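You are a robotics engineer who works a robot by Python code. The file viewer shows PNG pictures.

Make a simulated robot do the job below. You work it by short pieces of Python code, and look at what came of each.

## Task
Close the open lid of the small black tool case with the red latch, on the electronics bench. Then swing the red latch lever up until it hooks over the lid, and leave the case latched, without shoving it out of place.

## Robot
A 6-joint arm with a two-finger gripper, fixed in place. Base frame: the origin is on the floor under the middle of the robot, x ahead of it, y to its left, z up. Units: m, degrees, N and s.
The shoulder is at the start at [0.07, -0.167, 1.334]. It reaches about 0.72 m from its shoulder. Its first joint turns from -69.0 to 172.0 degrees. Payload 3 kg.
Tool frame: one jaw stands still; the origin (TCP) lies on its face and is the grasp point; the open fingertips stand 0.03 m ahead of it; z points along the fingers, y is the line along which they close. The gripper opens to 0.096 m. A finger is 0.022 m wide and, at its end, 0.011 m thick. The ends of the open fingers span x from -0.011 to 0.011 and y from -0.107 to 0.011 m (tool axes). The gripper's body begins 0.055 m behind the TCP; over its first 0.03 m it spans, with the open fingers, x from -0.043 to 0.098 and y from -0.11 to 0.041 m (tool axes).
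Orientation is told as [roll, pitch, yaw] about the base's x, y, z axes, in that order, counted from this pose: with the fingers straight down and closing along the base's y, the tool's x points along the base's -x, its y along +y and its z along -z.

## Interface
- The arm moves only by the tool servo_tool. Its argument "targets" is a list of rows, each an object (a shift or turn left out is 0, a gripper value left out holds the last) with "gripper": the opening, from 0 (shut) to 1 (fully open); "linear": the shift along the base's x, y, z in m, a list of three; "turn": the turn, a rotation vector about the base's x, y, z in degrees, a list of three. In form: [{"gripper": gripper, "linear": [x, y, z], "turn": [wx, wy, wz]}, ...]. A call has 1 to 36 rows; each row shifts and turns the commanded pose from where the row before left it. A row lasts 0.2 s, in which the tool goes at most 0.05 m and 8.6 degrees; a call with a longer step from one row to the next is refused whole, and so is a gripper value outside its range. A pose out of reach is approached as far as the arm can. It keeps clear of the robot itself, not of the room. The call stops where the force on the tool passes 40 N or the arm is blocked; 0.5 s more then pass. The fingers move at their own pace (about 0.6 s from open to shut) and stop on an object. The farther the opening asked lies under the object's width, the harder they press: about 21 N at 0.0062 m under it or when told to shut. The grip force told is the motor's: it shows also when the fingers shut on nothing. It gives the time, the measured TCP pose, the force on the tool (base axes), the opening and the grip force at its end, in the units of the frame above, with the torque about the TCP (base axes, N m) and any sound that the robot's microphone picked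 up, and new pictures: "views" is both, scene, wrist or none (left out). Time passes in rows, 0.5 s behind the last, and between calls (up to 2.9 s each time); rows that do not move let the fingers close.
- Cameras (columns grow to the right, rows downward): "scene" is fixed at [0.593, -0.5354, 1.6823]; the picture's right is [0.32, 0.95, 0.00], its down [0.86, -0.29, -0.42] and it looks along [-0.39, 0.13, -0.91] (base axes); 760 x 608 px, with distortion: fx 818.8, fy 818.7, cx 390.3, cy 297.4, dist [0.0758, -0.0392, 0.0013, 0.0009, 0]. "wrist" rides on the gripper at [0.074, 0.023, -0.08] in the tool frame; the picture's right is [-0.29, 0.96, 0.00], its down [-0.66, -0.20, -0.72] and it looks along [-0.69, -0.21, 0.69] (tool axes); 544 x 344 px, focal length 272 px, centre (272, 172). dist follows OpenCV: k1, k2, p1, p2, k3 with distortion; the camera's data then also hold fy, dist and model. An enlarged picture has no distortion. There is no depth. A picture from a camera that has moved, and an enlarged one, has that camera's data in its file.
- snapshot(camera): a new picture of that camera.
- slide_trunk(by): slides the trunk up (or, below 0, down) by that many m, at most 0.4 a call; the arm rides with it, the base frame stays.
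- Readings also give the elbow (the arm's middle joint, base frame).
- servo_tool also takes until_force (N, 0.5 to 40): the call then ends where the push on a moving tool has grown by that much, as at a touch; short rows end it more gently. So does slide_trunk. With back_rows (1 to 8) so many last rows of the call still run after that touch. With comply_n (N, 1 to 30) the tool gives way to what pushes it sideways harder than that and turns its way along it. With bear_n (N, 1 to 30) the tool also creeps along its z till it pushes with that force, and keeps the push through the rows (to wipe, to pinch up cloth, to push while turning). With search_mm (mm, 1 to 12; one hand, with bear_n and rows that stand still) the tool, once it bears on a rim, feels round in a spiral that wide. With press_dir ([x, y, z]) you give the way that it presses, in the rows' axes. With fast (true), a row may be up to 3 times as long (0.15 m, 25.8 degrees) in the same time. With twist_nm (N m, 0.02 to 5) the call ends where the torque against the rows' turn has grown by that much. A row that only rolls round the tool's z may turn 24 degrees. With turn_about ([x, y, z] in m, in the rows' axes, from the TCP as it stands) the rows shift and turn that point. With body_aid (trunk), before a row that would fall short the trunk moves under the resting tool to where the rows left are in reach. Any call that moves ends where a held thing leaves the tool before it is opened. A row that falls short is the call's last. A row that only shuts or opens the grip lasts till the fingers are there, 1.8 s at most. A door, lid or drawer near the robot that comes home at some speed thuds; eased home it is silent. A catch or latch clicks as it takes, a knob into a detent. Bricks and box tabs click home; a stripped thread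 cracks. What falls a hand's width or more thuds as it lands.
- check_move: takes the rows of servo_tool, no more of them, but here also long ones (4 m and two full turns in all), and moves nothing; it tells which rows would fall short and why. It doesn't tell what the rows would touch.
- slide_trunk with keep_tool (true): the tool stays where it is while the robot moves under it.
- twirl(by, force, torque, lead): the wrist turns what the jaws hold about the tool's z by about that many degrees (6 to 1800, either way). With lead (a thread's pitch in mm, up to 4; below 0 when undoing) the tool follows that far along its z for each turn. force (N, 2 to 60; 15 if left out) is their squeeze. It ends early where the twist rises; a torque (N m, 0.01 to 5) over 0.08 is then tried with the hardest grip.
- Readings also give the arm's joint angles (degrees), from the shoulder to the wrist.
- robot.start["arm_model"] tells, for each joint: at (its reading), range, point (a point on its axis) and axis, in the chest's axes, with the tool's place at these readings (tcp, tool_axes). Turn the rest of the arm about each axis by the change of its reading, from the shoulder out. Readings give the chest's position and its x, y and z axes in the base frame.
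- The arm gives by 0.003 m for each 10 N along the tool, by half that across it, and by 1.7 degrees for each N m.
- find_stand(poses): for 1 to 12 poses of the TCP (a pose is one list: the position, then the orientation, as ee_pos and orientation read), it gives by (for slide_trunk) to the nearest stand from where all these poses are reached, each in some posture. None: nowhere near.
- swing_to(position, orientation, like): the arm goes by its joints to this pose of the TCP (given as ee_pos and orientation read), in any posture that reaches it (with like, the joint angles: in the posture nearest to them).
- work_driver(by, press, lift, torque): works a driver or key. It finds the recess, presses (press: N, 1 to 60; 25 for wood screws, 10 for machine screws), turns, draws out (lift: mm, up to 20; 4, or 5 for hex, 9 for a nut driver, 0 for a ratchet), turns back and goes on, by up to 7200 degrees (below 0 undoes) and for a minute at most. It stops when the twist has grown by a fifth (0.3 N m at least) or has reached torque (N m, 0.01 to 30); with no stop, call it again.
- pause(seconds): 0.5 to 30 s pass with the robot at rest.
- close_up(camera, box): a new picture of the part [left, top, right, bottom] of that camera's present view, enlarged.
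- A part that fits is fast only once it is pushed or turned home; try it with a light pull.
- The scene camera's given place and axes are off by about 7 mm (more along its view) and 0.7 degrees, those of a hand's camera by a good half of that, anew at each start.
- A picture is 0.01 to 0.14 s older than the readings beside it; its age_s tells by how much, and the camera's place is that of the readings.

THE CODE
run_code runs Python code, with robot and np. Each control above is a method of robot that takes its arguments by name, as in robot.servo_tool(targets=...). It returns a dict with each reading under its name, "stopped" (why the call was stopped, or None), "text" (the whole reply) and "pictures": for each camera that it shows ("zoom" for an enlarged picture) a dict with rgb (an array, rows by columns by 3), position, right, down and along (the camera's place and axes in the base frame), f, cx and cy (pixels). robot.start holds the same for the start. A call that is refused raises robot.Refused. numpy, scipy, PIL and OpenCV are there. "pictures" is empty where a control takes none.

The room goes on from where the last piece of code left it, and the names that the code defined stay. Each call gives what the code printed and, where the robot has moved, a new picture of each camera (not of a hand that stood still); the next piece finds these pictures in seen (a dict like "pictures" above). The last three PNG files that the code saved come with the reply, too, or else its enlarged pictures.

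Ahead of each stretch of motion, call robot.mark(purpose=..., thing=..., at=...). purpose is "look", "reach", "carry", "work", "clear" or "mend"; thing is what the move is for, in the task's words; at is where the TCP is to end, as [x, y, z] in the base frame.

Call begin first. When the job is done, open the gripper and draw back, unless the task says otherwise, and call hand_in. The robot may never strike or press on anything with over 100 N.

Request:
begin()

```text
The code runs in /workdir/runs/start0.
time_s: 0.0
ee_pos: [0.5047, -0.1143, 1.0549]
orientation: [0.1, 0.1, 0.0]
force: [0.0, -0.1, 0.5]
wrist_torque: [0.0, -0.04, 0.0]
finger_gap: 0.0959
grasp_force: 0.1
joint angles: [40.0, -17.7, 0.0, 74.0, -14.8, -114.6, 5.3]
elbow: [0.2519, -0.0878, 1.1604]
trunk travel left (down, up): [-0.911, 0.029]
chest position: [0.0013, -0.0017, 1.3331]
chest axes: [[1.0, 0.0, -0.0011], [0.0, 1.0, 0.001], [0.0011, -0.001, 1.0]]
at 0 s; pictures: scene, wrist
```

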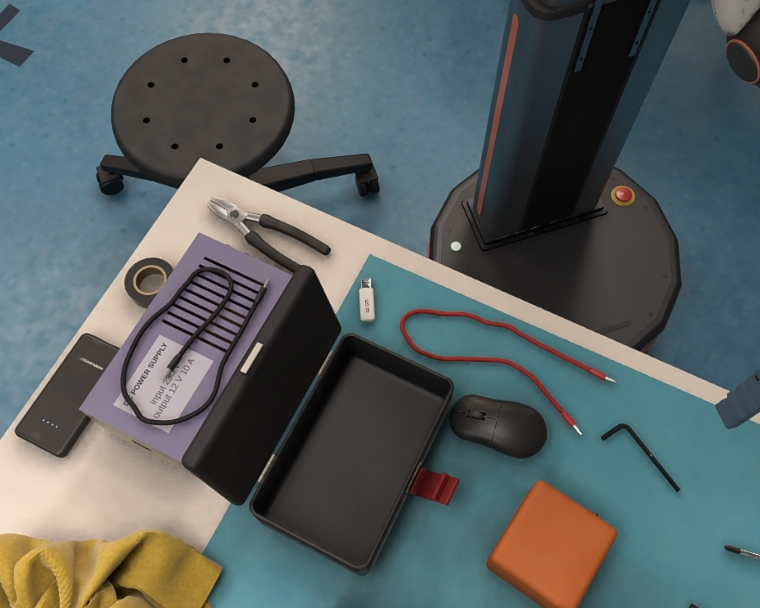

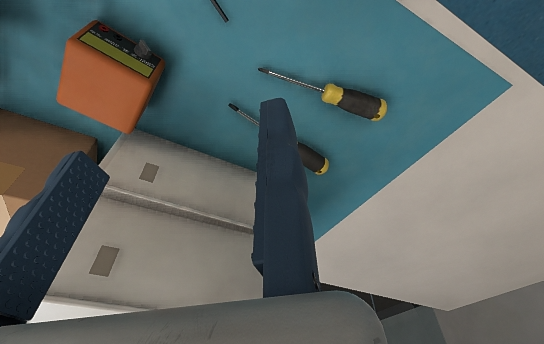

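```python
print(robot.start.keys())
print(robot.start['arm_model'])
for k,p in robot.start['pictures'].items():
    print(k,{a:b for a,b in p.items() if a!='rgb'})
from PIL import Image
r=robot.close_up(camera='scene',box=[160,240,500,590])
Image.fromarray(r['pictures']['zoom']['rgb']).save('z1.png')
print({a:b for a,b in r['pictures']['zoom'].items() if a!='rgb'}, r['pictures']['zoom']['rgb'].shape)
Z1=r['pictures']['zoom']
r=robot.close_up(camera='scene',box=[370,435,490,531])
Z2=r['pictures']['zoom']
Image.fromarray(Z2['rgb']).save('z2.png')
r=robot.close_up(camera='scene',box=[200,290,360,418])
Z3=r['pictures']['zoom']
Image.fromarray(Z3['rgb']).save('z3.png')
```

```text
dict_keys(['stopped', 'text', 'time_s', 'ee_pos', 'orientation', 'force', 'wrist_torque', 'finger_gap', 'grasp_force', 'joint angles', 'elbow', 'trunk travel left (down, up)', 'chest position', 'chest axes', 'pictures', 'arm_model'])
{'at': [40.03, -17.67, 0.0, 73.99, -14.82, -114.64, 5.29], 'range': [[-66.0, 170.0], [-23.0, 147.0], [0.0, 0.0], [2.0, 144.0], [-164.0, 164.0], [-115.0, 115.0], [-172.0, 172.0]], 'point': [[0.0686, -0.1013, 0.0002], [0.0686, -0.1656, 0.0002], [0.1169, -0.1418, -0.0572], [0.2507, -0.0861, -0.1735], [0.3369, -0.071, -0.1627], [0.5029, -0.1128, -0.0883], [0.503, -0.1128, -0.1433]], 'axis': [[0.0, -1.0, 0.001], [-0.765, -0.0006, -0.644], [0.0, 0.0, 0.0], [0.1955, -0.953, -0.2313], [0.9046, 0.0841, 0.4179], [0.0921, -0.9958, 0.0012], [0.0012, -0.0011, -1.0]], 'slides': [False, False, False, False, False, False, False], 'tcp': [0.5032, -0.113, -0.2783], 'tool_axes': [[-1.0, 0.0001, -0.0012], [0.0001, 1.0, -0.0011], [0.0012, -0.0011, -1.0]]}
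scene {'position': array([ 0.593 , -0.5354,  1.6823]), 'right': array([0.3193, 0.9476, 0.    ]), 'down': array([ 0.8619, -0.2904, -0.4157]), 'along': array([-0.3939,  0.1327, -0.9095]), 'f': 818.8, 'cx': 390.3, 'cy': 297.4, 'fy': 818.7, 'dist': array([ 0.0758, -0.0392,  0.0013,  0.0009,  0.    ]), 'model': 'radial', 'age_s': 0.125}
wrist {'position': array([ 0.4301, -0.0928,  1.136 ]), 'right': array([2.952e-01, 9.554e-01, 5.000e-04]), 'down': array([ 0.6609, -0.2046,  0.7221]), 'along': array([ 0.69  , -0.2129, -0.6918]), 'f': 272.2, 'cx': 272.0, 'cy': 172.0, 'age_s': 0.129}
{'position': array([ 0.593 , -0.5354,  1.6823]), 'right': array([0.3193, 0.9476, 0.    ]), 'down': array([ 0.8619, -0.2904, -0.4157]), 'along': array([-0.3939,  0.1327, -0.9095]), 'f': 1431.5, 'cx': 484.5, 'cy': 100.2, 'age_s': 0.125} (607, 760, 3)
at 0 s; pictures: z1.png, z2.png, z3.png
```

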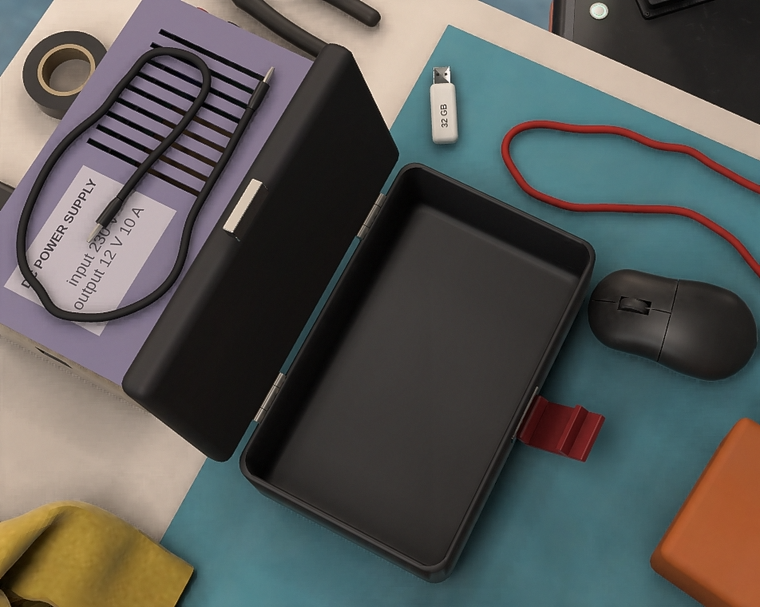

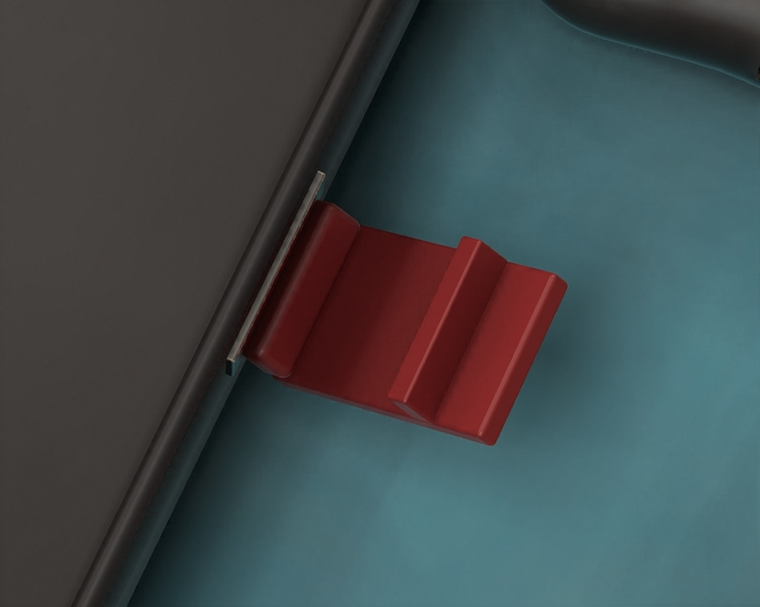

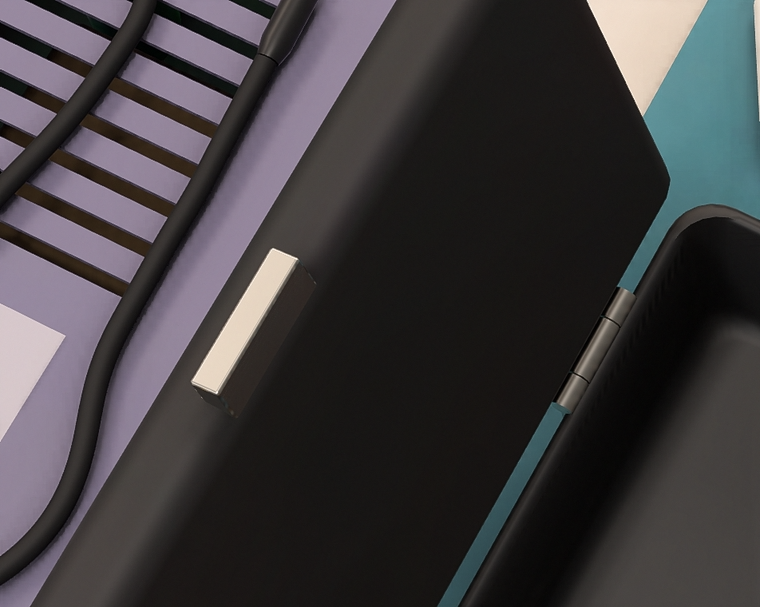

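```python
import cv2
S0=robot.start['pictures']['scene']; W0=robot.start['pictures']['wrist']
def ray(p,u,v):
    if 'dist' in p:
        K=np.array([[p['f'],0,p['cx']],[0,p['fy'],p['cy']],[0,0,1]])
        x,y=cv2.undistortPoints(np.array([[[u,v]]],float),K,np.array(p['dist']))[0,0]
    else:
        x=(u-p['cx'])/p['f']; y=(v-p['cy'])/p['f']
    d=np.array(p['along'])+x*np.array(p['right'])+y*np.array(p['down'])
    return np.array(p['position']),d/np.linalg.norm(d)
def onz(p,u,v,z):
    o,d=ray(p,u,v); return o+d*(z-o[2])/d[2]
def tri(*obs):
    A=np.zeros((3,3));b=np.zeros(3)
    rs=[ray(*o) for o in obs]
    for o,d in rs:
        M=np.eye(3)-np.outer(d,d);A+=M;b+=M@o
    X=np.linalg.solve(A,b)
    return X,[float(np.linalg.norm(np.cross(X-o,d))) for o,d in rs]
def proj(p,X):
    X=np.atleast_2d(X)-np.array(p['position'])
    c=np.stack([X@np.array(p[k]) for k in('right','down','along')],1)
    if 'dist' in p:
        K=np.array([[p['f'],0,p['cx']],[0,p['fy'],p['cy']],[0,0,1]])
        return cv2.projectPoints(c,np.zeros(3),np.zeros(3),K,np.array(p['dist']))[0][:,0]
    return np.stack([p['cx']+p['f']*c[:,0]/c[:,2],p['cy']+p['f']*c[:,1]/c[:,2]],1)
np.set_printoptions(precision=4,suppress=True)
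print(tri((S0,679,490),(W0,226,21)))
print(tri((S0,725,548),(W0,259,69)))
print(tri((S0,690,604),(W0,229,104)))
def zoom(cam,box,name):
    z=robot.close_up(camera=cam,box=box)['pictures']['zoom']
    Image.fromarray(z['rgb']).save(name); return z
ZW=zoom('wrist',[0,0,272,172],'zw.png')
ZS=zoom('scene',[460,368,760,608],'zs.png')
g=(255*(Z1['rgb']/255.)**0.5).astype(np.uint8)
Image.fromarray(g).resize((1520,1214),Image.LANCZOS).save('z1g.png')
```

```text
(array([ 0.5192, -0.1792,  0.7763]), [0.0010429702920164263, 0.0010429702920163922])
(array([ 0.588 , -0.1612,  0.7754]), [0.0013591356814846912, 0.0013591356814844579])
(array([ 0.6258, -0.2223,  0.7768]), [0.0013589356872539026, 0.00135893568725413])
at 0 s; pictures: zw.png, zs.png, z1g.png
```

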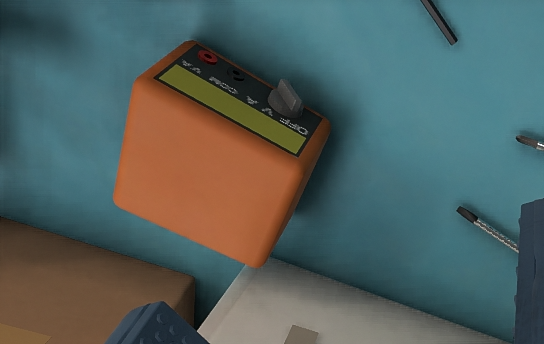

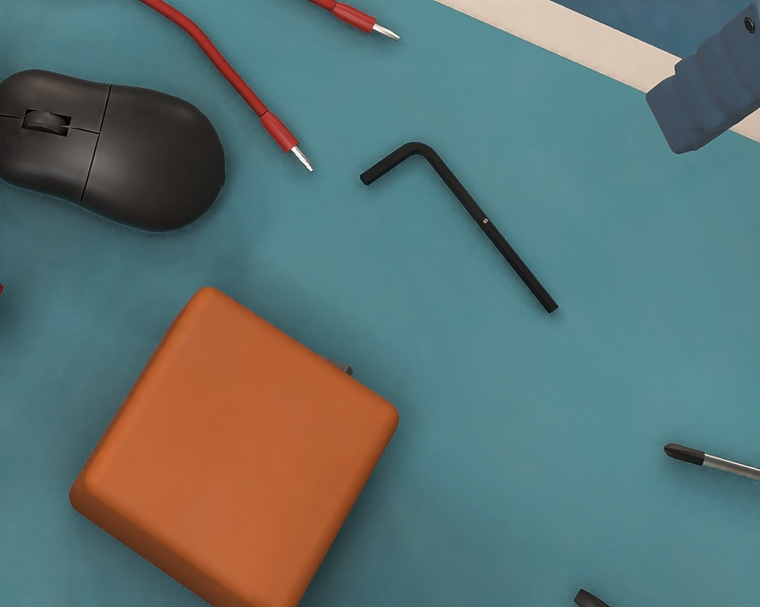

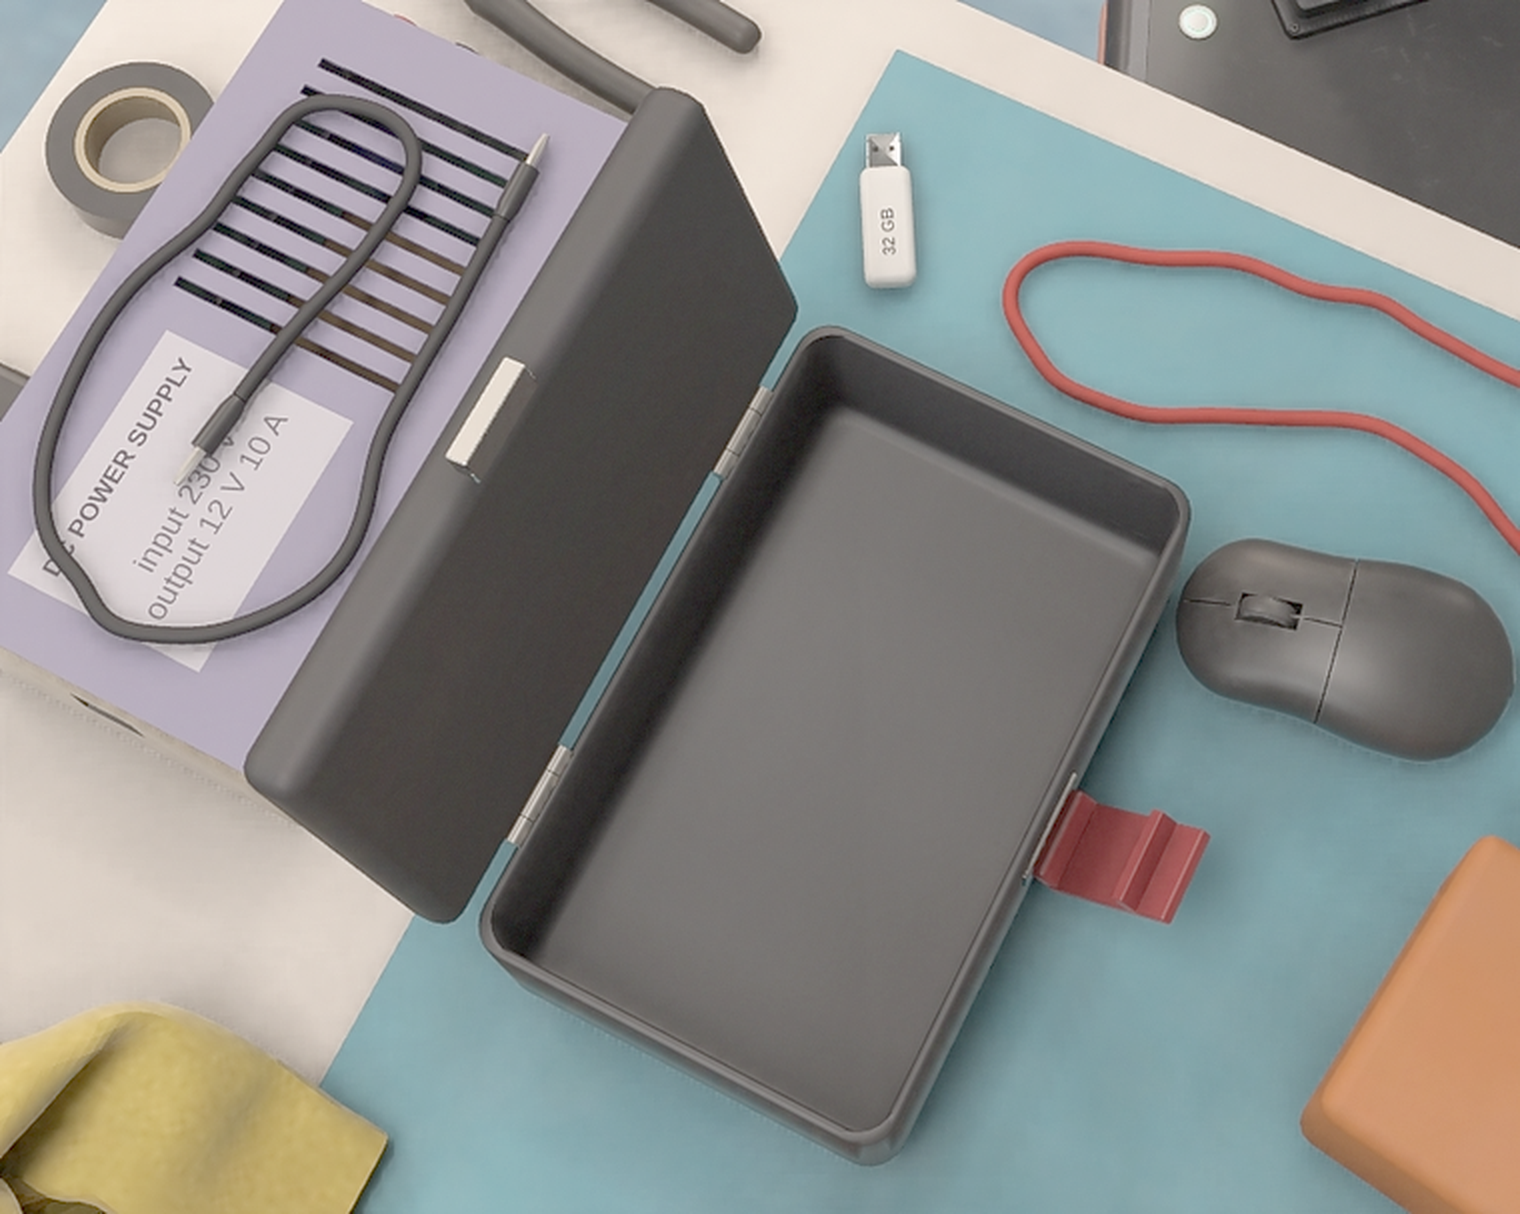

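```python
def g(u,v,z): return onz(Z1,u/2,v/2,z)
for z in (0.81,0.82,0.83,0.84):
    P=[g(*q,z) for q in [(818,315),(1200,490),(878,1162),(468,940)]]
    print(z,np.array(P),[np.linalg.norm(P[i]-P[(i+1)%4]) for i in range(4)])
    print('inner rim',g(1000,410,z),'floor',g(985,485,0.777))
    print('hinge',g(763,390,z),g(515,840,z))
for z in (0.92,0.94,0.96,0.98):
    print(z,'lid top',g(690,92,z),g(280,805,z),g(650,88,z),g(243,772,z),'keeper',g(485,412,z))
for z in (0.79,0.80,0.81,0.82):
    print(z,[onz(Z2,*q,z) for q in [(322,172),(230,358),(567,283),(493,445)]])
print('mouse',g(1180,620,0.79),g(1515,670,0.79),g(1320,725,0.79),g(1430,760,0.79))
print(tri((ZS,208,292),(ZW,135,82)),tri((ZS,395,415),(ZW,308,165)),tri((ZS,80,485),(ZW,115,203)))
```

```text
0.81 [[ 0.2386 -0.4684  0.81  ]
 [ 0.3354 -0.3706  0.81  ]
 [ 0.4977 -0.5312  0.81  ]
 [ 0.3982 -0.6282  0.81  ]] [np.float64(0.13764580309308921), np.float64(0.22834025788557022), np.float64(0.13898121795187163), np.float64(0.2257588548005316)]
inner rim [ 0.2892 -0.4225  0.81  ] floor [ 0.3012 -0.4315  0.777 ]
hinge [ 0.2581 -0.4932  0.81  ] [ 0.3737 -0.6071  0.81  ]
0.82 [[ 0.2427 -0.4692  0.82  ]
 [ 0.3384 -0.3725  0.82  ]
 [ 0.4988 -0.5313  0.82  ]
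 [ 0.4004 -0.6271  0.82  ]] [np.float64(0.13606783905442027), np.float64(0.2257225775246213), np.float64(0.1373879447895207), np.float64(0.22317076750487033)]
inner rim [ 0.2927 -0.4238  0.82  ] floor [ 0.3012 -0.4315  0.777 ]
hinge [ 0.2619 -0.4937  0.82  ] [ 0.3762 -0.6063  0.82  ]
0.83 [[ 0.2468 -0.47    0.83  ]
 [ 0.3414 -0.3744  0.83  ]
 [ 0.4999 -0.5313  0.83  ]
 [ 0.4026 -0.626   0.83  ]] [np.float64(0.13448987501575135), np.float64(0.22310489716367246), np.float64(0.1357946716271698), np.float64(0.22058268020920901)]
inner rim [ 0.2962 -0.425   0.83  ] floor [ 0.3012 -0.4315  0.777 ]
hinge [ 0.2657 -0.4942  0.83  ] [ 0.3787 -0.6055  0.83  ]
0.84 [[ 0.2508 -0.4707  0.84  ]
 [ 0.3443 -0.3763  0.84  ]
 [ 0.501  -0.5314  0.84  ]
 [ 0.4049 -0.625   0.84  ]] [np.float64(0.13291191097708252), np.float64(0.22048721680272354), np.float64(0.13420139846481874), np.float64(0.21799459291354775)]
inner rim [ 0.2997 -0.4263  0.84  ] floor [ 0.3012 -0.4315  0.777 ]
hinge [ 0.2696 -0.4947  0.84  ] [ 0.3813 -0.6047  0.84  ]
0.92 lid top [ 0.2027 -0.4916  0.92  ] [ 0.3723 -0.6552  0.92  ] [ 0.1976 -0.5025  0.92  ] [ 0.3604 -0.6626  0.92  ] keeper [ 0.2815 -0.5751  0.92  ]
0.94 lid top [ 0.2129 -0.4928  0.94  ] [ 0.3781 -0.652   0.94  ] [ 0.208  -0.5034  0.94  ] [ 0.3665 -0.6592  0.94  ] keeper [ 0.2897 -0.5741  0.94  ]
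0.96 lid top [ 0.2231 -0.4939  0.96  ] [ 0.3839 -0.6489  0.96  ] [ 0.2183 -0.5043  0.96  ] [ 0.3726 -0.6559  0.96  ] keeper [ 0.2979 -0.573   0.96  ]
0.98 lid top [ 0.2334 -0.495   0.98  ] [ 0.3897 -0.6457  0.98  ] [ 0.2287 -0.5051  0.98  ] [ 0.3787 -0.6526  0.98  ] keeper [ 0.306 -0.572  0.98 ]
0.79 [array([ 0.4046, -0.4368,  0.79  ]), array([ 0.4297, -0.4623,  0.79  ]), array([ 0.4361, -0.4034,  0.79  ]), array([ 0.4577, -0.4249,  0.79  ])]
0.8 [array([ 0.4067, -0.4379,  0.8   ]), array([ 0.4315, -0.4631,  0.8   ]), array([ 0.4378, -0.4049,  0.8   ]), array([ 0.4592, -0.4261,  0.8   ])]
0.81 [array([ 0.4089, -0.439 ,  0.81  ]), array([ 0.4334, -0.4639,  0.81  ]), array([ 0.4396, -0.4064,  0.81  ]), array([ 0.4607, -0.4274,  0.81  ])]
0.82 [array([ 0.411 , -0.4401,  0.82  ]), array([ 0.4352, -0.4647,  0.82  ]), array([ 0.4414, -0.4079,  0.82  ]), array([ 0.4622, -0.4286,  0.82  ])]
mouse [ 0.3686 -0.3883  0.79  ] [ 0.4181 -0.2928  0.79  ] [ 0.4148 -0.3583  0.79  ] [ 0.4363 -0.3296  0.79  ]
(array([ 0.4732, -0.3328,  0.8363]), [0.00022989628055293304, 0.0002298962805529868]) (array([ 0.5423, -0.2787,  0.8286]), [0.0019247934702776661, 0.0019247934702776661]) (array([ 0.5274, -0.4082,  0.8327]), [0.0015685522036412726, 0.0015685522036414392])
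at 0 s; pictures: none, as the robot has not moved
```

```python
from scipy.spatial.transform import Rotation as Rot, Slerp
R0=np.diag([-1.,1,-1])
def Rof(o): return Rot.from_euler('xyz',o,degrees=True)
state={'p':np.array(robot.start['ee_pos']),'R':Rof(robot.start['orientation']),'g':1.0}
def upd(r):
    state['p']=np.array(r['ee_pos']); state['R']=Rof(r['orientation']); state['last']=r
def rows_from(poses):
    p,R=state['p'],state['R']; rows=[]
    for q,Q,gr in poses:
        row={'linear':[float(x) for x in q-p],'turn':[float(x) for x in (Q*R.inv()).as_rotvec(degrees=True)]}
        if gr is not None: row['gripper']=float(gr)
        rows.append(row); p,R=q,Q
    return rows
def line(q,Q,gr=None,step=0.035,ang=6,p=None,R=None,g0=None):
    p=state['p'] if p is None else p; R=state['R'] if R is None else R
    g0=state['g'] if g0 is None else g0
    q=np.array(q,float); rv=(Q*R.inv()).as_rotvec()
    n=max(1,int(np.ceil(max(np.linalg.norm(q-p)/step,np.degrees(np.linalg.norm(rv))/ang))))
    return [(p+(q-p)*t,Rot.from_rotvec(rv*t)*R,None if gr is None else g0+(gr-g0)*t) for t in np.arange(1,n+1)/n]
def go(poses,**k):
    r=robot.servo_tool(targets=rows_from(poses),**k); upd(r)
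    for _,_,gr in poses:
        if gr is not None: state['g']=gr
    print(r['text']); return r
tgt=[0.362,-0.380,1.04]
P=line(tgt,Rof([0,0,-44.6]),0.6)
c=robot.check_move(targets=rows_from(P)); print(c['text'])
```

```text
would fall short: row 1, 2, 3, 4, 5, 6, 7, 8, 9 (row 1: joint 5 at its end (1 is at the shoulder); short by 0.023 m and 3.0 degrees; another posture of the arm reaches the last pose; with body_aid the robot looks for a place from which the rows are in reach)
at 0 s; pictures: scene, wrist
```

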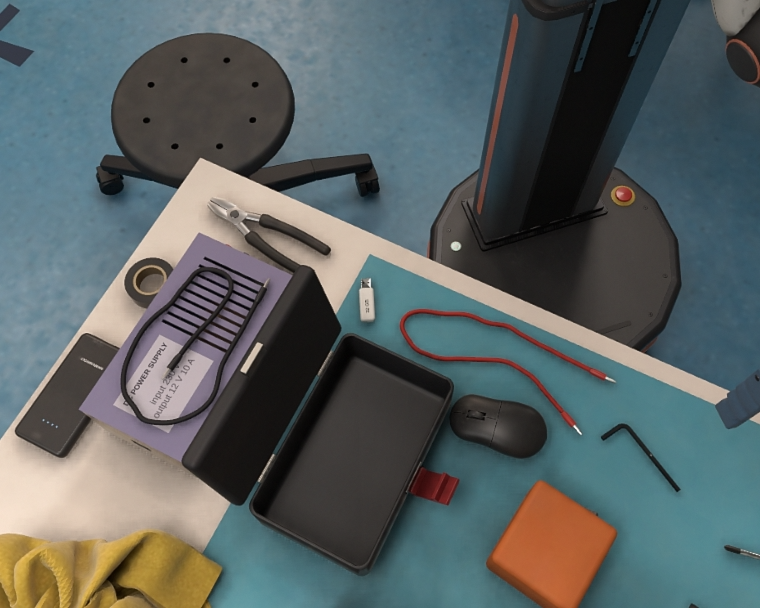

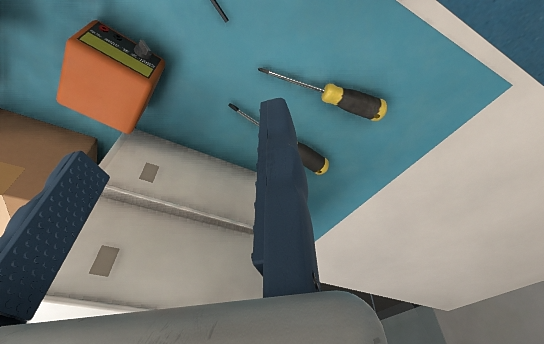

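```python
from scipy.optimize import least_squares
AM=robot.start['arm_model']
CP=np.array(robot.start['chest position']); CA=np.array(robot.start['chest axes']).T
def fk(q,dz=0,pts=False):
    R=np.eye(3);t=np.zeros(3);J=[]
    for i in range(7):
        ax=np.array(AM['axis'][i]);pt=np.array(AM['point'][i])
        J.append(CP+[0,0,dz]+CA@(R@pt+t))
        if np.linalg.norm(ax)<.5: continue
        Ri=Rot.from_rotvec(ax/np.linalg.norm(ax)*np.radians(q[i]-AM['at'][i])).as_matrix()
        t=R@(pt-Ri@pt)+t;R=R@Ri
    p=CP+[0,0,dz]+CA@(R@np.array(AM['tcp'])+t); T=CA@R@np.array(AM['tool_axes']).T
    return (p,T,J) if pts else (p,T)
def ik(p,Q,q0,dz=0):
    T=Q.as_matrix()@R0
    def f(x):
        q=np.insert(x,2,0);a,B=fk(q,dz)
        return np.r_[(a-p)*10,Rot.from_matrix(B@T.T).as_rotvec()]
    s=least_squares(f,np.delete(np.array(q0,float),2))
    return np.insert(s.x,2,0),s.cost
q=AM['at']
for p,Q,_ in P:
    q,c=ik(p,Q,q);print(p,q.round(1),round(c,6))
a_=np.array([0.711,-0.703,0]);a_/=np.linalg.norm(a_);n_=np.array([-a_[1],a_[0],0]);z_=np.array([0,0,1.])
def ori(tilt,pitch=0):
    return Rot.from_rotvec(-a_*np.radians(tilt))*Rof([0,pitch,np.degrees(np.arctan2(a_[1],a_[0]))])
print((ori(30).as_matrix()@R0)[:,2])
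for p,t in [([0.28,-0.535,1.02],0),([0.28,-0.535,0.97],0),([0.28,-0.535,0.97],-10),([0.28,-0.535,0.97],15),([0.36,-0.455,0.93],25),([0.405,-0.41,0.84],40),([0.46,-0.41,0.82],20),([0.43,-0.44,0.87],20)]:
    q,c=ik(np.array(p),ori(t),q);print(p,t,q.round(1),round(c,6),fk(q,pts=True)[2][3])
```

```text
[ 0.4888 -0.1438  1.0532] [  36.5  -14.     0.    81.2  -12.6 -118.     7.4] 0.0
[ 0.473  -0.1733  1.0516] [  33.1   -9.7    0.    87.7   -9.3 -120.8   10.4] 0.0
[ 0.4571 -0.2029  1.0499] [  29.8   -4.4    0.    93.5   -4.5 -123.3   14.6] 0.0
[ 0.4413 -0.2324  1.0483] [  26.4    1.9    0.    98.7    2.2 -125.2   20.2] 0.0
[ 0.4254 -0.2619  1.0466] [  22.7    9.5    0.   103.5   11.  -126.    27.6] 0.0
[ 0.4096 -0.2914  1.045 ] [  18.4   18.9    0.   107.7   22.1 -125.    36.7] 0.0
[ 0.3937 -0.321   1.0433] [  13.    30.4    0.   111.1   35.1 -120.9   47. ] 0.0
[ 0.3779 -0.3505  1.0417] [   6.1   44.4    0.   113.3   48.7 -112.3   57. ] 0.0
[ 0.362 -0.38   1.04 ] [ -3.7  61.8   0.  114.   62.6 -97.7  65.8] 0.0
[-0.3515 -0.3555 -0.866 ]
[0.28, -0.535, 1.02] 0 [-29.1  92.2   0.   81.1 100.3 -69.7  33.2] 0.014349 [ 0.0987 -0.4296  1.3285]
[0.28, -0.535, 0.97] 0 [-39.3  91.6   0.   84.3  97.3 -53.   36.7] 0.000996 [ 0.0958 -0.4297  1.3214]
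[0.28, -0.535, 0.97] -10 [-47.2  98.    0.   75.6 127.  -45.6  14.3] 0.001446 [ 0.1153 -0.4272  1.3378]
[0.28, -0.535, 0.97] 15 [-53.7 105.4   0.   90.5  90.6 -47.9  56. ] 0.0 [ 0.1421 -0.4204  1.3521]
[0.36, -0.455, 0.93] 25 [-84.3 149.7   0.   76.1 130.4 -36.6  59.7] 0.0 [ 0.2982 -0.2996  1.3283]
[0.405, -0.41, 0.84] 40 [-123.8  169.     0.    19.3  148.6  -57.    54.3] 0.01375 [ 0.2686 -0.2175  1.167 ]
[0.46, -0.41, 0.82] 20 [-123.3  166.2    0.    16.5  163.5  -39.8   43.8] 0.038647 [ 0.2679 -0.2298  1.1703]
[0.43, -0.44, 0.87] 20 [-118.7  161.4    0.    15.2  168.6  -53.9   34.4] 0.002419 [ 0.275  -0.2511  1.1898]
at 0 s; pictures: none, as the robot has not moved
```

```python
RG=np.array(AM['range']);lo=np.delete(RG[:,0],2);hi=np.delete(RG[:,1],2)
rng=np.random.default_rng(0)
def allik(p,Q,dz=0,N=14):
    T=Q.as_matrix()@R0;out=[]
    def f(x):
        a,B=fk(np.insert(x,2,0),dz)
        return np.r_[(a-p)*10,Rot.from_matrix(B@T.T).as_rotvec()]
    for k in range(N):
        x0=np.clip(np.array([10,20,90,20,-100,30])+rng.normal(size=6)*(5 if k==0 else 50),lo+1,hi-1)
        s=least_squares(f,x0,bounds=(lo,hi),max_nfev=60)
        if s.cost<1e-6 and not any(np.abs(s.x-o).max()<2 for o in out): out.append(s.x)
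    return out
keys=[([0.362,-0.38,1.04],0),([0.28,-0.535,1.02],0),([0.28,-0.535,0.97],0),([0.28,-0.535,0.97],15),([0.36,-0.455,0.93],25),([0.405,-0.41,0.84],40),([0.46,-0.41,0.82],20),([0.43,-0.44,0.87],20)]
for dz in (0,-0.1):
    print('dz',dz)
    for p,t in keys:
        print(p,t,[o.round(0).tolist() for o in allik(np.array(p),ori(t),dz,8)])
print(robot.find_stand(poses=[list(p)+list(ori(t).as_euler('xyz',degrees=True)) for p,t in keys])['text'])
```

```text
dz 0
[0.362, -0.38, 1.04] 0 [[-4.0, 62.0, 114.0, 63.0, -98.0, 66.0]]
[0.28, -0.535, 1.02] 0 []
[0.28, -0.535, 0.97] 0 []
[0.28, -0.535, 0.97] 15 [[-17.0, 68.0, 88.0, 58.0, -83.0, 45.0]]
[0.36, -0.455, 0.93] 25 [[19.0, 27.0, 66.0, 4.0, -101.0, 32.0]]
[0.405, -0.41, 0.84] 40 []
[0.46, -0.41, 0.82] 20 []
[0.43, -0.44, 0.87] 20 []
dz -0.1
[0.362, -0.38, 1.04] 0 []
[0.28, -0.535, 1.02] 0 []
[0.28, -0.535, 0.97] 0 []
[0.28, -0.535, 0.97] 15 []
[0.36, -0.455, 0.93] 25 []
[0.405, -0.41, 0.84] 40 [[39.0, 13.0, 35.0, -22.0, -98.0, 36.0]]
[0.46, -0.41, 0.82] 20 []
[0.43, -0.44, 0.87] 20 [[37.0, 23.0, 51.0, 1.0, -100.0, 29.0]]
by: None
at 0 s; pictures: scene, wrist
```

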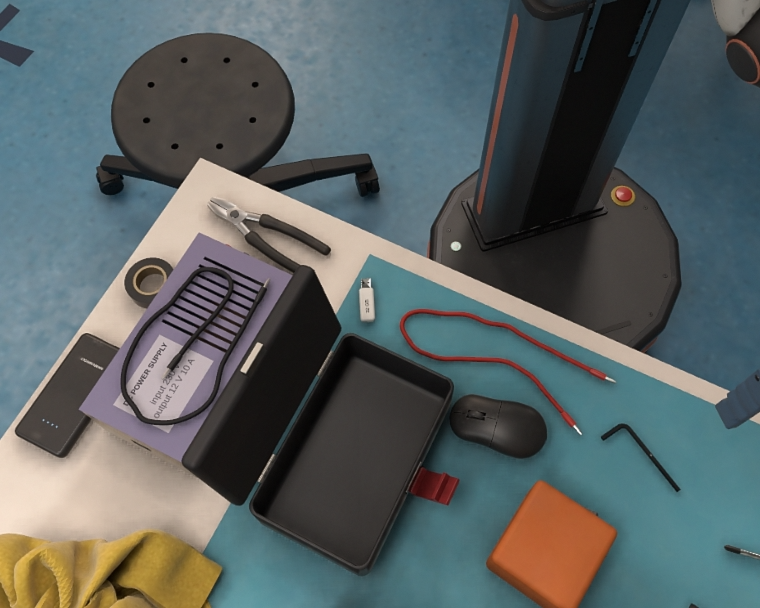

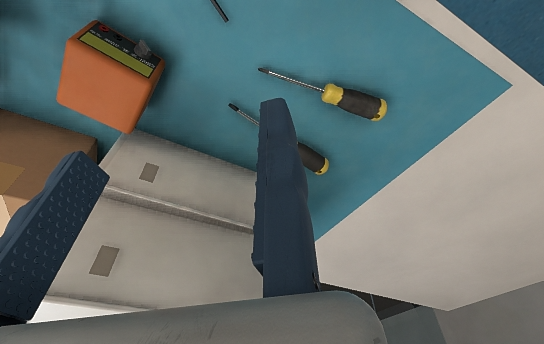

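```python
IDX=[0,1,3,4,5,6]
AX=np.array([AM['axis'][i] for i in IDX]);AX/=np.linalg.norm(AX,axis=1)[:,None]
PT=np.array([AM['point'][i] for i in IDX]);AT=np.array([AM['at'][i] for i in IDX])
KK=[np.array([[0,-a[2],a[1]],[a[2],0,-a[0]],[-a[1],a[0],0]]) for a in AX];K2=[k@k for k in KK]
TA=np.array(AM['tool_axes']).T;TC=np.array(AM['tcp']);I3=np.eye(3)
def fk6(q,dz):
    R=CA.copy();t=CP+[0,0,dz];W=[];Pp=[]
    for i in range(6):
        W.append(R@AX[i]);Pp.append(R@PT[i]+t)
        th=np.radians(q[i]-AT[i]);Ri=I3+np.sin(th)*KK[i]+(1-np.cos(th))*K2[i]
        t=R@(PT[i]-Ri@PT[i])+t;R=R@Ri
    return R@TC+t,R@TA,np.array(W),np.array(Pp)
def ik6(p,Q,dz=0,q0=None,it=60):
    q=np.array([20,20,80,10,-95,30.]) if q0 is None else np.array(q0,float);T=Q.as_matrix()@R0
    for k in range(it):
        a,B,W,Pp=fk6(q,dz);E=T@B.T
        e=np.r_[(p-a)*5,0.5*np.array([E[2,1]-E[1,2],E[0,2]-E[2,0],E[1,0]-E[0,1]])]
        J=np.r_[np.cross(W,a-Pp).T*5,W.T]
        if np.linalg.norm(e)<1e-3: return q,min((q-lo).min(),(hi-q).min()),np.linalg.svd(J)[1][-1]
        d=np.degrees(np.linalg.solve(J.T@J+1e-3*np.eye(6),J.T@e));q=q+d*min(1,12/np.abs(d).max())
    return q,-99,0
keys=[([0.362,-0.38,1.03],10),([0.28,-0.535,1.01],0),([0.28,-0.535,1.01],15),([0.28,-0.535,0.97],0),([0.28,-0.535,0.97],15),([0.37,-0.445,0.93],25),([0.405,-0.41,0.84],35),([0.465,-0.405,0.815],20),([0.43,-0.44,0.87],20)]
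for pit in (0,-10,-15,-20,-30):
    print('pitch',pit)
    for dz in (0.025,0,-0.05,-0.1,-0.15,-0.2):
        s=''
        for p,t in keys:
            q,m,sv=ik6(np.array(p),ori(t,pit),dz); s+=f' {m:4.0f}/{sv:.2f}'
        print(f'{dz:6.3f}',s)
```

```text
pitch 0
 0.025    -1/0.24  -99/0.00   38/0.06   39/0.10   30/0.18   20/0.28  -99/0.00  -99/0.00  -99/0.00
 0.000    -5/0.21  -99/0.00  -99/0.00  -99/0.00   32/0.12   14/0.31  -99/0.00  -99/0.00  -99/0.00
-0.050   -11/0.16  -99/0.00  -99/0.00  -99/0.00  -99/0.00    4/0.33  -99/0.00  -99/0.00   28/0.14
-0.100   -16/0.13  -99/0.00  -99/0.00  -99/0.00  -99/0.00   -5/0.30   15/0.24  -99/0.00   15/0.25
-0.150   -24/0.13  -99/0.00  -99/0.00  -99/0.00  -99/0.00  -14/0.26    4/0.32   20/0.17    5/0.29
-0.200   -36/0.12  -99/0.00  -99/0.00  -99/0.00  -99/0.00  -21/0.23   -5/0.37    9/0.25   -4/0.30
pitch -10
 0.025     5/0.23  -99/0.00  -99/0.00  -99/0.00   38/0.12   24/0.36  -99/0.00  -99/0.00  -99/0.00
 0.000     2/0.19  -99/0.00  -99/0.00  -99/0.00  -99/0.00   19/0.37  -99/0.00  -99/0.00   31/0.16
-0.050    -4/0.12  -99/0.00  -99/0.00  -99/0.00  -99/0.00    9/0.35   29/0.24  -99/0.00   29/0.29
-0.100    -7/0.08  -99/0.00  -99/0.00  -99/0.00  -99/0.00    0/0.30   18/0.34   33/0.21   18/0.34
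-0.150   -15/0.07  -99/0.00  -99/0.00  -99/0.00  -99/0.00   -8/0.25    8/0.40   21/0.31    8/0.35
-0.200   -29/0.08  -99/0.00  -99/0.00  -99/0.00  -99/0.00  -16/0.21   -0/0.43   11/0.35   -0/0.34
pitch -15
 0.025     9/0.23  -99/0.00  -99/0.00  -99/0.00   26/0.04   28/0.39  -99/0.00  -99/0.00   24/0.12
 0.000     5/0.18  -99/0.00  -99/0.00  -99/0.00  -99/0.00   22/0.39   16/0.09  -99/0.00   40/0.23
-0.050    -1/0.10  -99/0.00  -99/0.00  -99/0.00  -99/0.00   13/0.36   31/0.29   19/0.09   31/0.34
-0.100    -1/0.05  -99/0.00  -99/0.00  -99/0.00  -99/0.00    3/0.30   20/0.38   34/0.27   20/0.37
-0.150    -5/0.04  -99/0.00  -99/0.00  -99/0.00  -99/0.00   -5/0.24   11/0.43   23/0.35   11/0.37
-0.200   -24/0.06  -99/0.00  -99/0.00  -99/0.00  -99/0.00  -13/0.19    3/0.44   13/0.39    2/0.35
pitch -20
 0.025    12/0.23  -99/0.00  -99/0.00  -99/0.00  -99/0.00   31/0.41  -99/0.00  -99/0.00   34/0.20
 0.000     8/0.18  -99/0.00  -99/0.00  -99/0.00  -99/0.00   26/0.41   28/0.17  -99/0.00   40/0.29
-0.050     2/0.09  -99/0.00  -99/0.00  -99/0.00  -99/0.00   16/0.36   33/0.33   31/0.18   34/0.37
-0.100   -99/0.00  -99/0.00  -99/0.00  -99/0.00  -99/0.00    7/0.29   23/0.41   36/0.32   24/0.40
-0.150   -99/0.00  -99/0.00  -99/0.00  -99/0.00  -99/0.00   -2/0.22   14/0.45   26/0.39   14/0.38
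-0.200   -17/0.04  -99/0.00  -99/0.00  -99/0.00  -99/0.00  -10/0.17    6/0.46   16/0.41    6/0.35
pitch -30
 0.025    21/0.26  -99/0.00  -99/0.00  -99/0.00  -99/0.00   40/0.43   20/0.13  -99/0.00   38/0.28
 0.000    16/0.21  -99/0.00  -99/0.00  -99/0.00  -99/0.00   35/0.43   31/0.25  -99/0.00   39/0.34
-0.050     7/0.10  -99/0.00  -99/0.00  -99/0.00  -99/0.00   25/0.37   33/0.37   33/0.27   42/0.41
-0.100   -99/0.00  -99/0.00  -99/0.00  -99/0.00  -99/0.00   16/0.29   31/0.43   35/0.38   31/0.43
-0.150   -99/0.00  -99/0.00  -99/0.00  -99/0.00  -99/0.00    7/0.20   22/0.47   33/0.43   22/0.40
-0.200   -99/0.00  -99/0.00  -99/0.00  -99/0.00  -99/0.00   -1/0.13   14/0.47   24/0.45   13/0.35
at 0 s; pictures: none, as the robot has not moved
```

```python
H=np.array([0.319,-0.550,0.82])  # hinge middle (first guess)
def C(a,n,z): return H*[1,1,0]+a*a_+n*n_+z*z_
def tcp_for(tip,Q,y=0): 
    T=Q.as_matrix()@R0; return tip-T@np.array([0,y,0.03])
for aa in (-0.045,0.045,0.075):
  for pit in (10,0,-10):
    print('a',aa,'pitch',pit)
    for dz in (0,-0.05,-0.1,-0.13):
        s=''
        for (n,z,t) in [(-0.02,0.98,0),(-0.02,0.98,15),(-0.02,0.98,30),(-0.02,0.935,0),(-0.02,0.935,15),(0.09,0.90,25),(0.14,0.81,30)]:
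            Q=ori(t,pit);q,m,sv=ik6(tcp_for(C(aa,n,z),Q),Q,dz); s+=f' {m:4.0f}/{sv:.2f}'
        Q=ori(20,pit);q,m,sv=ik6(tcp_for(C(0,0.185,0.787),Q),Q,dz); s+=f' | {m:4.0f}/{sv:.2f}'
        print(f'{dz:6.3f}',s)
```

```text
a -0.045 pitch 10
 0.000   -99/0.00   14/0.13   -0/0.21   30/0.14   15/0.18   13/0.22  -99/0.00 |  -99/0.00
-0.050   -99/0.00  -99/0.00   -7/0.16  -99/0.00   14/0.13    1/0.27  -99/0.00 |  -99/0.00
-0.100   -99/0.00  -99/0.00  -13/0.11  -99/0.00  -99/0.00   -9/0.28   15/0.13 |  -99/0.00
-0.130   -99/0.00  -99/0.00  -16/0.09  -99/0.00  -99/0.00  -14/0.27    6/0.21 |  -99/0.00
a -0.045 pitch 0
 0.000   -99/0.00  -99/0.00    7/0.17  -99/0.00   32/0.13   13/0.32  -99/0.00 |  -99/0.00
-0.050   -99/0.00  -99/0.00   10/0.06  -99/0.00  -99/0.00    3/0.32   26/0.19 |  -99/0.00
-0.100   -99/0.00  -99/0.00  -99/0.00  -99/0.00  -99/0.00   -6/0.29   13/0.30 |  -99/0.00
-0.130   -99/0.00  -99/0.00  -99/0.00  -99/0.00  -99/0.00  -11/0.26    6/0.34 |   24/0.15
a -0.045 pitch -10
 0.000   -99/0.00  -99/0.00   22/0.07  -99/0.00  -99/0.00   18/0.38   29/0.17 |  -99/0.00
-0.050   -99/0.00  -99/0.00  -99/0.00  -99/0.00  -99/0.00    8/0.34   27/0.32 |   15/0.06
-0.100   -99/0.00  -99/0.00  -99/0.00  -99/0.00  -99/0.00   -1/0.27   16/0.39 |   30/0.26
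-0.130   -99/0.00  -99/0.00  -99/0.00  -99/0.00  -99/0.00   -6/0.23   10/0.41 |   23/0.31
a 0.045 pitch 10
 0.000   -99/0.00  -99/0.00  -99/0.00  -99/0.00  -99/0.00  -99/0.00  -99/0.00 |  -99/0.00
-0.050   -99/0.00  -99/0.00  -99/0.00  -99/0.00  -99/0.00  -99/0.00  -99/0.00 |  -99/0.00
-0.100   -99/0.00  -99/0.00  -99/0.00  -99/0.00  -99/0.00  -99/0.00  -99/0.00 |  -99/0.00
-0.130   -99/0.00  -99/0.00  -99/0.00  -99/0.00  -99/0.00  -99/0.00  -99/0.00 |  -99/0.00
a 0.045 pitch 0
 0.000    24/0.11   21/0.14   23/0.14  -99/0.00   27/0.07  -99/0.00  -99/0.00 |  -99/0.00
-0.050    18/0.11   12/0.15   12/0.18   24/0.11   20/0.14  -99/0.00  -99/0.00 |  -99/0.00
-0.100    11/0.10    5/0.14    4/0.19   17/0.11   11/0.15   16/0.16  -99/0.00 |  -99/0.00
-0.130     6/0.09    0/0.14    1/0.19   13/0.10    7/0.14   10/0.19  -99/0.00 |   24/0.15
a 0.045 pitch -10
 0.000    46/0.11   28/0.18   22/0.24   44/0.17   34/0.21   32/0.16  -99/0.00 |  -99/0.00
-0.050   -99/0.00   25/0.12   13/0.21   46/0.10   28/0.17   24/0.25  -99/0.00 |   15/0.06
-0.100   -99/0.00   28/0.02    6/0.18  -99/0.00   25/0.11   14/0.29  -99/0.00 |   30/0.26
-0.130   -99/0.00  -99/0.00    2/0.16  -99/0.00   25/0.06    9/0.29   27/0.14 |   23/0.31
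a 0.075 pitch 10
 0.000   -99/0.00  -99/0.00  -99/0.00  -99/0.00  -99/0.00  -99/0.00  -99/0.00 |  -99/0.00
-0.050   -99/0.00  -99/0.00  -99/0.00  -99/0.00  -99/0.00  -99/0.00  -99/0.00 |  -99/0.00
-0.100   -99/0.00  -99/0.00  -99/0.00  -99/0.00  -99/0.00  -99/0.00  -99/0.00 |  -99/0.00
-0.130   -99/0.00  -99/0.00  -99/0.00  -99/0.00  -99/0.00  -99/0.00  -99/0.00 |  -99/0.00
a 0.075 pitch 0
 0.000   -99/0.00  -99/0.00  -99/0.00  -99/0.00  -99/0.00  -99/0.00  -99/0.00 |  -99/0.00
-0.050   -99/0.00  -99/0.00  -99/0.00  -99/0.00  -99/0.00  -99/0.00  -99/0.00 |  -99/0.00
-0.100   -99/0.00   17/0.07   20/0.07  -99/0.00  -99/0.00  -99/0.00  -99/0.00 |  -99/0.00
-0.130   -99/0.00   13/0.08   15/0.10  -99/0.00   20/0.06  -99/0.00  -99/0.00 |   24/0.15
a 0.075 pitch -10
 0.000    35/0.13   30/0.17   30/0.17   35/0.09   37/0.12  -99/0.00  -99/0.00 |  -99/0.00
-0.050    30/0.12   22/0.17   20/0.20   35/0.13   29/0.17   23/0.09  -99/0.00 |   15/0.06
-0.100    25/0.09   14/0.15   13/0.20   30/0.12   21/0.16   23/0.20  -99/0.00 |   30/0.26
-0.130    20/0.08   10/0.14    9/0.20   27/0.10   17/0.15   18/0.22  -99/0.00 |   23/0.31
at 0 s; pictures: none, as the robot has not moved
```

```python
def chk(poses,dz,q=None,verbose=False):
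    out=[]
    for p,Q,_ in poses:
        q2,m,sv=ik6(p,Q,dz,q)
        if m>-99:q=q2
        out.append(f'{m:.0f}/{sv:.2f}')
        if verbose: print(p,q2.round(0),out[-1])
    return ' '.join(out)
for pit in (-10,-13,-16):
  for dz in (-0.06,-0.08,-0.1):
    s=''
    for (n,z,t) in [(-0.02,0.98,20),(-0.02,0.98,25),(-0.02,0.935,20),(0.09,0.90,25),(0.14,0.805,30)]:
        Q=ori(t,pit);q,m,sv=ik6(tcp_for(C(0.042,n,z),Q),Q,dz); s+=f' {m:4.0f}/{sv:.2f}'
    Q=ori(20,pit);q,m,sv=ik6(tcp_for(C(0,0.185,0.785),Q),Q,dz); s+=f' | {m:4.0f}/{sv:.2f}'
    print(pit,dz,s)
Q=ori(20,-13);hov=tcp_for(C(0.042,-0.005,0.99),Q);print(hov)
print('trunk first',chk(line(hov,Q,p=state['p']-[0,0,0.09]),-0.09,AT))
print('trunk last',chk(line(hov+[0,0,0.09],Q),0,AT))
for mid in ([0.47,-0.36,1.06],[0.45,-0.38,1.06],[0.45,-0.38,1.08],[0.43,-0.40,1.08],[0.45,-0.40,1.10]):
  for t in (0,10,20):
    Qm=ori(t,-13)
    print(mid,t,chk(line(mid,Qm),0,AT),'|',chk(line(hov+[0,0,0.09],Q,p=np.array(mid),R=Qm),0))
```

```text
-10 -0.06    18/0.13   14/0.17   23/0.19   21/0.27  -99/0.00 |   24/0.12
-10 -0.08    17/0.11   11/0.15   21/0.16   17/0.28  -99/0.00 |   37/0.20
-10 -0.1    16/0.09    9/0.13   19/0.14   14/0.29  -99/0.00 |   31/0.26
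-13 -0.06    25/0.09   17/0.15   26/0.17   22/0.30  -99/0.00 |   33/0.19
-13 -0.08    28/0.04   16/0.12   25/0.14   18/0.31  -99/0.00 |   37/0.25
-13 -0.1   -99/0.00   14/0.09   25/0.10   15/0.31   22/0.11 |   32/0.29
-16 -0.06   -99/0.00   22/0.11   31/0.15   23/0.32  -99/0.00 |   36/0.23
-16 -0.08   -99/0.00   23/0.06   32/0.10   19/0.33   19/0.09 |   36/0.29
-16 -0.1   -99/0.00  -99/0.00  -99/0.00   16/0.33   32/0.18 |   33/0.33
[ 0.3476 -0.5712  1.0175]
trunk first -3/0.47 -5/0.48 -7/0.46 -9/0.43 -10/0.39 -11/0.35 -11/0.31 -10/0.27 -7/0.23 -4/0.20 1/0.16 7/0.13 13/0.09 18/0.07
trunk last -3/0.47 -5/0.48 -7/0.46 -9/0.43 -10/0.39 -11/0.35 -11/0.31 -10/0.27 -7/0.23 -4/0.20 1/0.16 7/0.13 13/0.09 18/0.07
[0.47, -0.36, 1.06] 0 -1/0.47 -1/0.49 -2/0.49 -2/0.46 -1/0.43 0/0.40 2/0.38 5/0.36 | 4/0.32 3/0.28 4/0.25 5/0.22 7/0.18 10/0.15 13/0.11 18/0.07
[0.47, -0.36, 1.06] 10 -1/0.47 -1/0.49 -2/0.51 -2/0.50 -1/0.48 -1/0.45 1/0.43 2/0.41 | 1/0.37 0/0.33 0/0.29 1/0.25 3/0.21 7/0.17 11/0.12 18/0.07
[0.47, -0.36, 1.06] 20 -1/0.46 -1/0.47 -1/0.49 -1/0.50 -1/0.49 -1/0.49 -0/0.47 1/0.45 2/0.43 | 1/0.42 -0/0.38 -1/0.34 -0/0.29 1/0.24 5/0.19 10/0.14 18/0.07
[0.45, -0.38, 1.06] 0 -1/0.47 -2/0.49 -3/0.47 -3/0.43 -2/0.40 -1/0.36 2/0.33 5/0.30 | 5/0.27 6/0.23 7/0.20 9/0.17 11/0.14 15/0.10 18/0.07
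[0.45, -0.38, 1.06] 10 -1/0.47 -2/0.49 -3/0.49 -3/0.47 -3/0.45 -2/0.42 -1/0.39 1/0.37 | 0/0.32 1/0.28 2/0.24 4/0.20 7/0.16 12/0.12 18/0.07
[0.45, -0.38, 1.06] 20 -1/0.46 -2/0.48 -2/0.50 -3/0.51 -3/0.50 -2/0.48 -2/0.46 -1/0.44 0/0.42 | -1/0.38 -1/0.34 -1/0.28 1/0.23 5/0.18 10/0.13 18/0.07
[0.45, -0.38, 1.08] 0 -2/0.47 -3/0.49 -4/0.46 -5/0.42 -4/0.39 -3/0.35 -1/0.32 2/0.28 | 2/0.25 3/0.22 5/0.19 8/0.16 11/0.13 14/0.10 18/0.07
[0.45, -0.38, 1.08] 10 -2/0.47 -3/0.49 -4/0.49 -5/0.46 -5/0.44 -5/0.41 -4/0.38 -2/0.35 | -3/0.31 -2/0.27 -0/0.23 3/0.19 7/0.16 12/0.12 18/0.07
[0.45, -0.38, 1.08] 20 -1/0.46 -3/0.48 -3/0.50 -4/0.51 -4/0.50 -5/0.48 -4/0.46 -4/0.44 -3/0.42 | -3/0.38 -3/0.33 -2/0.28 -0/0.23 4/0.18 10/0.13 18/0.07
[0.43, -0.4, 1.08] 0 -2/0.47 -4/0.48 -5/0.45 -6/0.41 -6/0.37 -5/0.33 -3/0.30 0/0.26 5/0.23 | 7/0.20 8/0.17 11/0.14 13/0.11 16/0.09 18/0.07
[0.43, -0.4, 1.08] 10 -2/0.47 -3/0.49 -5/0.48 -6/0.45 -6/0.42 -6/0.39 -6/0.36 -5/0.32 -3/0.30 | -2/0.26 0/0.22 4/0.18 8/0.15 13/0.11 18/0.07
[0.43, -0.4, 1.08] 20 -2/0.47 -3/0.49 -4/0.50 -5/0.49 -6/0.47 -6/0.45 -6/0.43 -5/0.40 -4/0.38 | -4/0.32 -3/0.27 -0/0.22 4/0.17 10/0.13 18/0.07
[0.45, -0.4, 1.1] 0 -2/0.47 -4/0.49 -5/0.46 -6/0.43 -6/0.39 -6/0.35 -4/0.32 -2/0.29 1/0.26 | 2/0.23 4/0.20 6/0.17 10/0.14 14/0.10 18/0.07
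[0.45, -0.4, 1.1] 10 -2/0.47 -4/0.49 -5/0.49 -6/0.46 -7/0.44 -7/0.41 -6/0.38 -5/0.35 -4/0.33 | -3/0.29 -2/0.24 1/0.20 5/0.16 11/0.12 18/0.07
[0.45, -0.4, 1.1] 20 -2/0.46 -3/0.48 -5/0.50 -6/0.50 -6/0.48 -6/0.46 -6/0.44 -5/0.42 -4/0.40 | -4/0.35 -4/0.30 -1/0.24 2/0.19 8/0.14 18/0.07
at 0 s; pictures: none, as the robot has not moved
```

```python
T0=Rof(robot.start['orientation']).as_matrix()@R0
CAM={'pos':T0.T@(W0['position']-np.array(robot.start['ee_pos'])),**{k:T0.T@W0[k] for k in('right','down','along')}}
def wcam(p,Q):
    T=Q.as_matrix()@R0
    return {'position':p+T@CAM['pos'],**{k:T@CAM[k] for k in('right','down','along')},'f':272.2,'cx':272,'cy':172}
pts=np.array([[0.435,-0.432,0.80],[0.298,-0.573,0.96],[0.3384,-0.3725,0.82],[0.4988,-0.5313,0.82]])
def bez(P,n,ease=False):
    P=np.array(P,float);out=[]
    for t in np.arange(1,n+1)/n:
        B=P.copy()
        while len(B)>1:B=B[:-1]*(1-t)+B[1:]*t
        out.append(B[0])
    return out
B=bez([[0.5047,-0.1143,1.0549,0.1,0.1,0],[0.50,-0.20,1.045,0,-10,-20],[0.46,-0.30,1.035,0,-10,-44.7]],7)
P1=[(b[:3],Rof(b[3:]),1-0.45*(i+1)/7) for i,b in enumerate(B)]
print(chk(P1,0,AT))
Q=ori(18,-8);hov=tcp_for(C(0.042,0.0,0.995),Q);print(hov)
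P2=line(hov,Q,p=P1[-1][0],R=P1[-1][1])
print(chk(P2,0))
for p,Q,_ in P1+P2: print(p,proj(wcam(p,Q),pts).round(0).tolist())
print(robot.check_move(targets=rows_from(P1+P2))['text'])
```

```text
1/0.47 1/0.49 2/0.49 2/0.47 2/0.45 2/0.42 2/0.39
[ 0.3524 -0.5701  1.0233]
2/0.36 3/0.34 4/0.31 6/0.28 8/0.26 11/0.24 14/0.23 17/0.21 19/0.20
[ 0.5026 -0.1391  1.0521] [[14.0, 36.0], [-575.0, 28.0], [-80.0, -99.0], [7.0, 116.0]]
[ 0.4991 -0.1644  1.0492] [[44.0, 48.0], [-425.0, 93.0], [-53.0, -78.0], [44.0, 126.0]]
[ 0.4942 -0.1904  1.0464] [[74.0, 56.0], [-301.0, 137.0], [-23.0, -60.0], [81.0, 134.0]]
[ 0.4878 -0.2169  1.0436] [[105.0, 61.0], [-201.0, 166.0], [8.0, -45.0], [116.0, 138.0]]
[ 0.48   -0.244   1.0407] [[135.0, 64.0], [-118.0, 186.0], [39.0, -36.0], [150.0, 140.0]]
[ 0.4707 -0.2717  1.0379] [[164.0, 63.0], [-50.0, 198.0], [69.0, -30.0], [184.0, 139.0]]
[ 0.46  -0.3    1.035] [[193.0, 58.0], [7.0, 207.0], [96.0, -30.0], [216.0, 136.0]]
[ 0.448  -0.33    1.0337] [[218.0, 39.0], [22.0, 188.0], [124.0, -65.0], [236.0, 124.0]]
[ 0.4361 -0.36    1.0324] [[245.0, 19.0], [38.0, 170.0], [154.0, -104.0], [257.0, 112.0]]
[ 0.4241 -0.39    1.0311] [[275.0, -3.0], [55.0, 152.0], [190.0, -150.0], [281.0, 101.0]]
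[ 0.4122 -0.42    1.0298] [[311.0, -27.0], [73.0, 133.0], [234.0, -207.0], [307.0, 89.0]]
[ 0.4002 -0.45    1.0285] [[352.0, -55.0], [93.0, 113.0], [289.0, -279.0], [336.0, 77.0]]
[ 0.3882 -0.48    1.0272] [[403.0, -87.0], [115.0, 91.0], [364.0, -378.0], [370.0, 64.0]]
[ 0.3763 -0.5101  1.0259] [[466.0, -126.0], [141.0, 67.0], [474.0, -525.0], [409.0, 51.0]]
[ 0.3643 -0.5401  1.0246] [[550.0, -177.0], [171.0, 39.0], [658.0, -775.0], [455.0, 36.0]]
[ 0.3524 -0.5701  1.0233] [[667.0, -246.0], [209.0, 5.0], [1048.0, -1308.0], [513.0, 20.0]]
every row is in reach
at 0 s; pictures: scene, wrist
```

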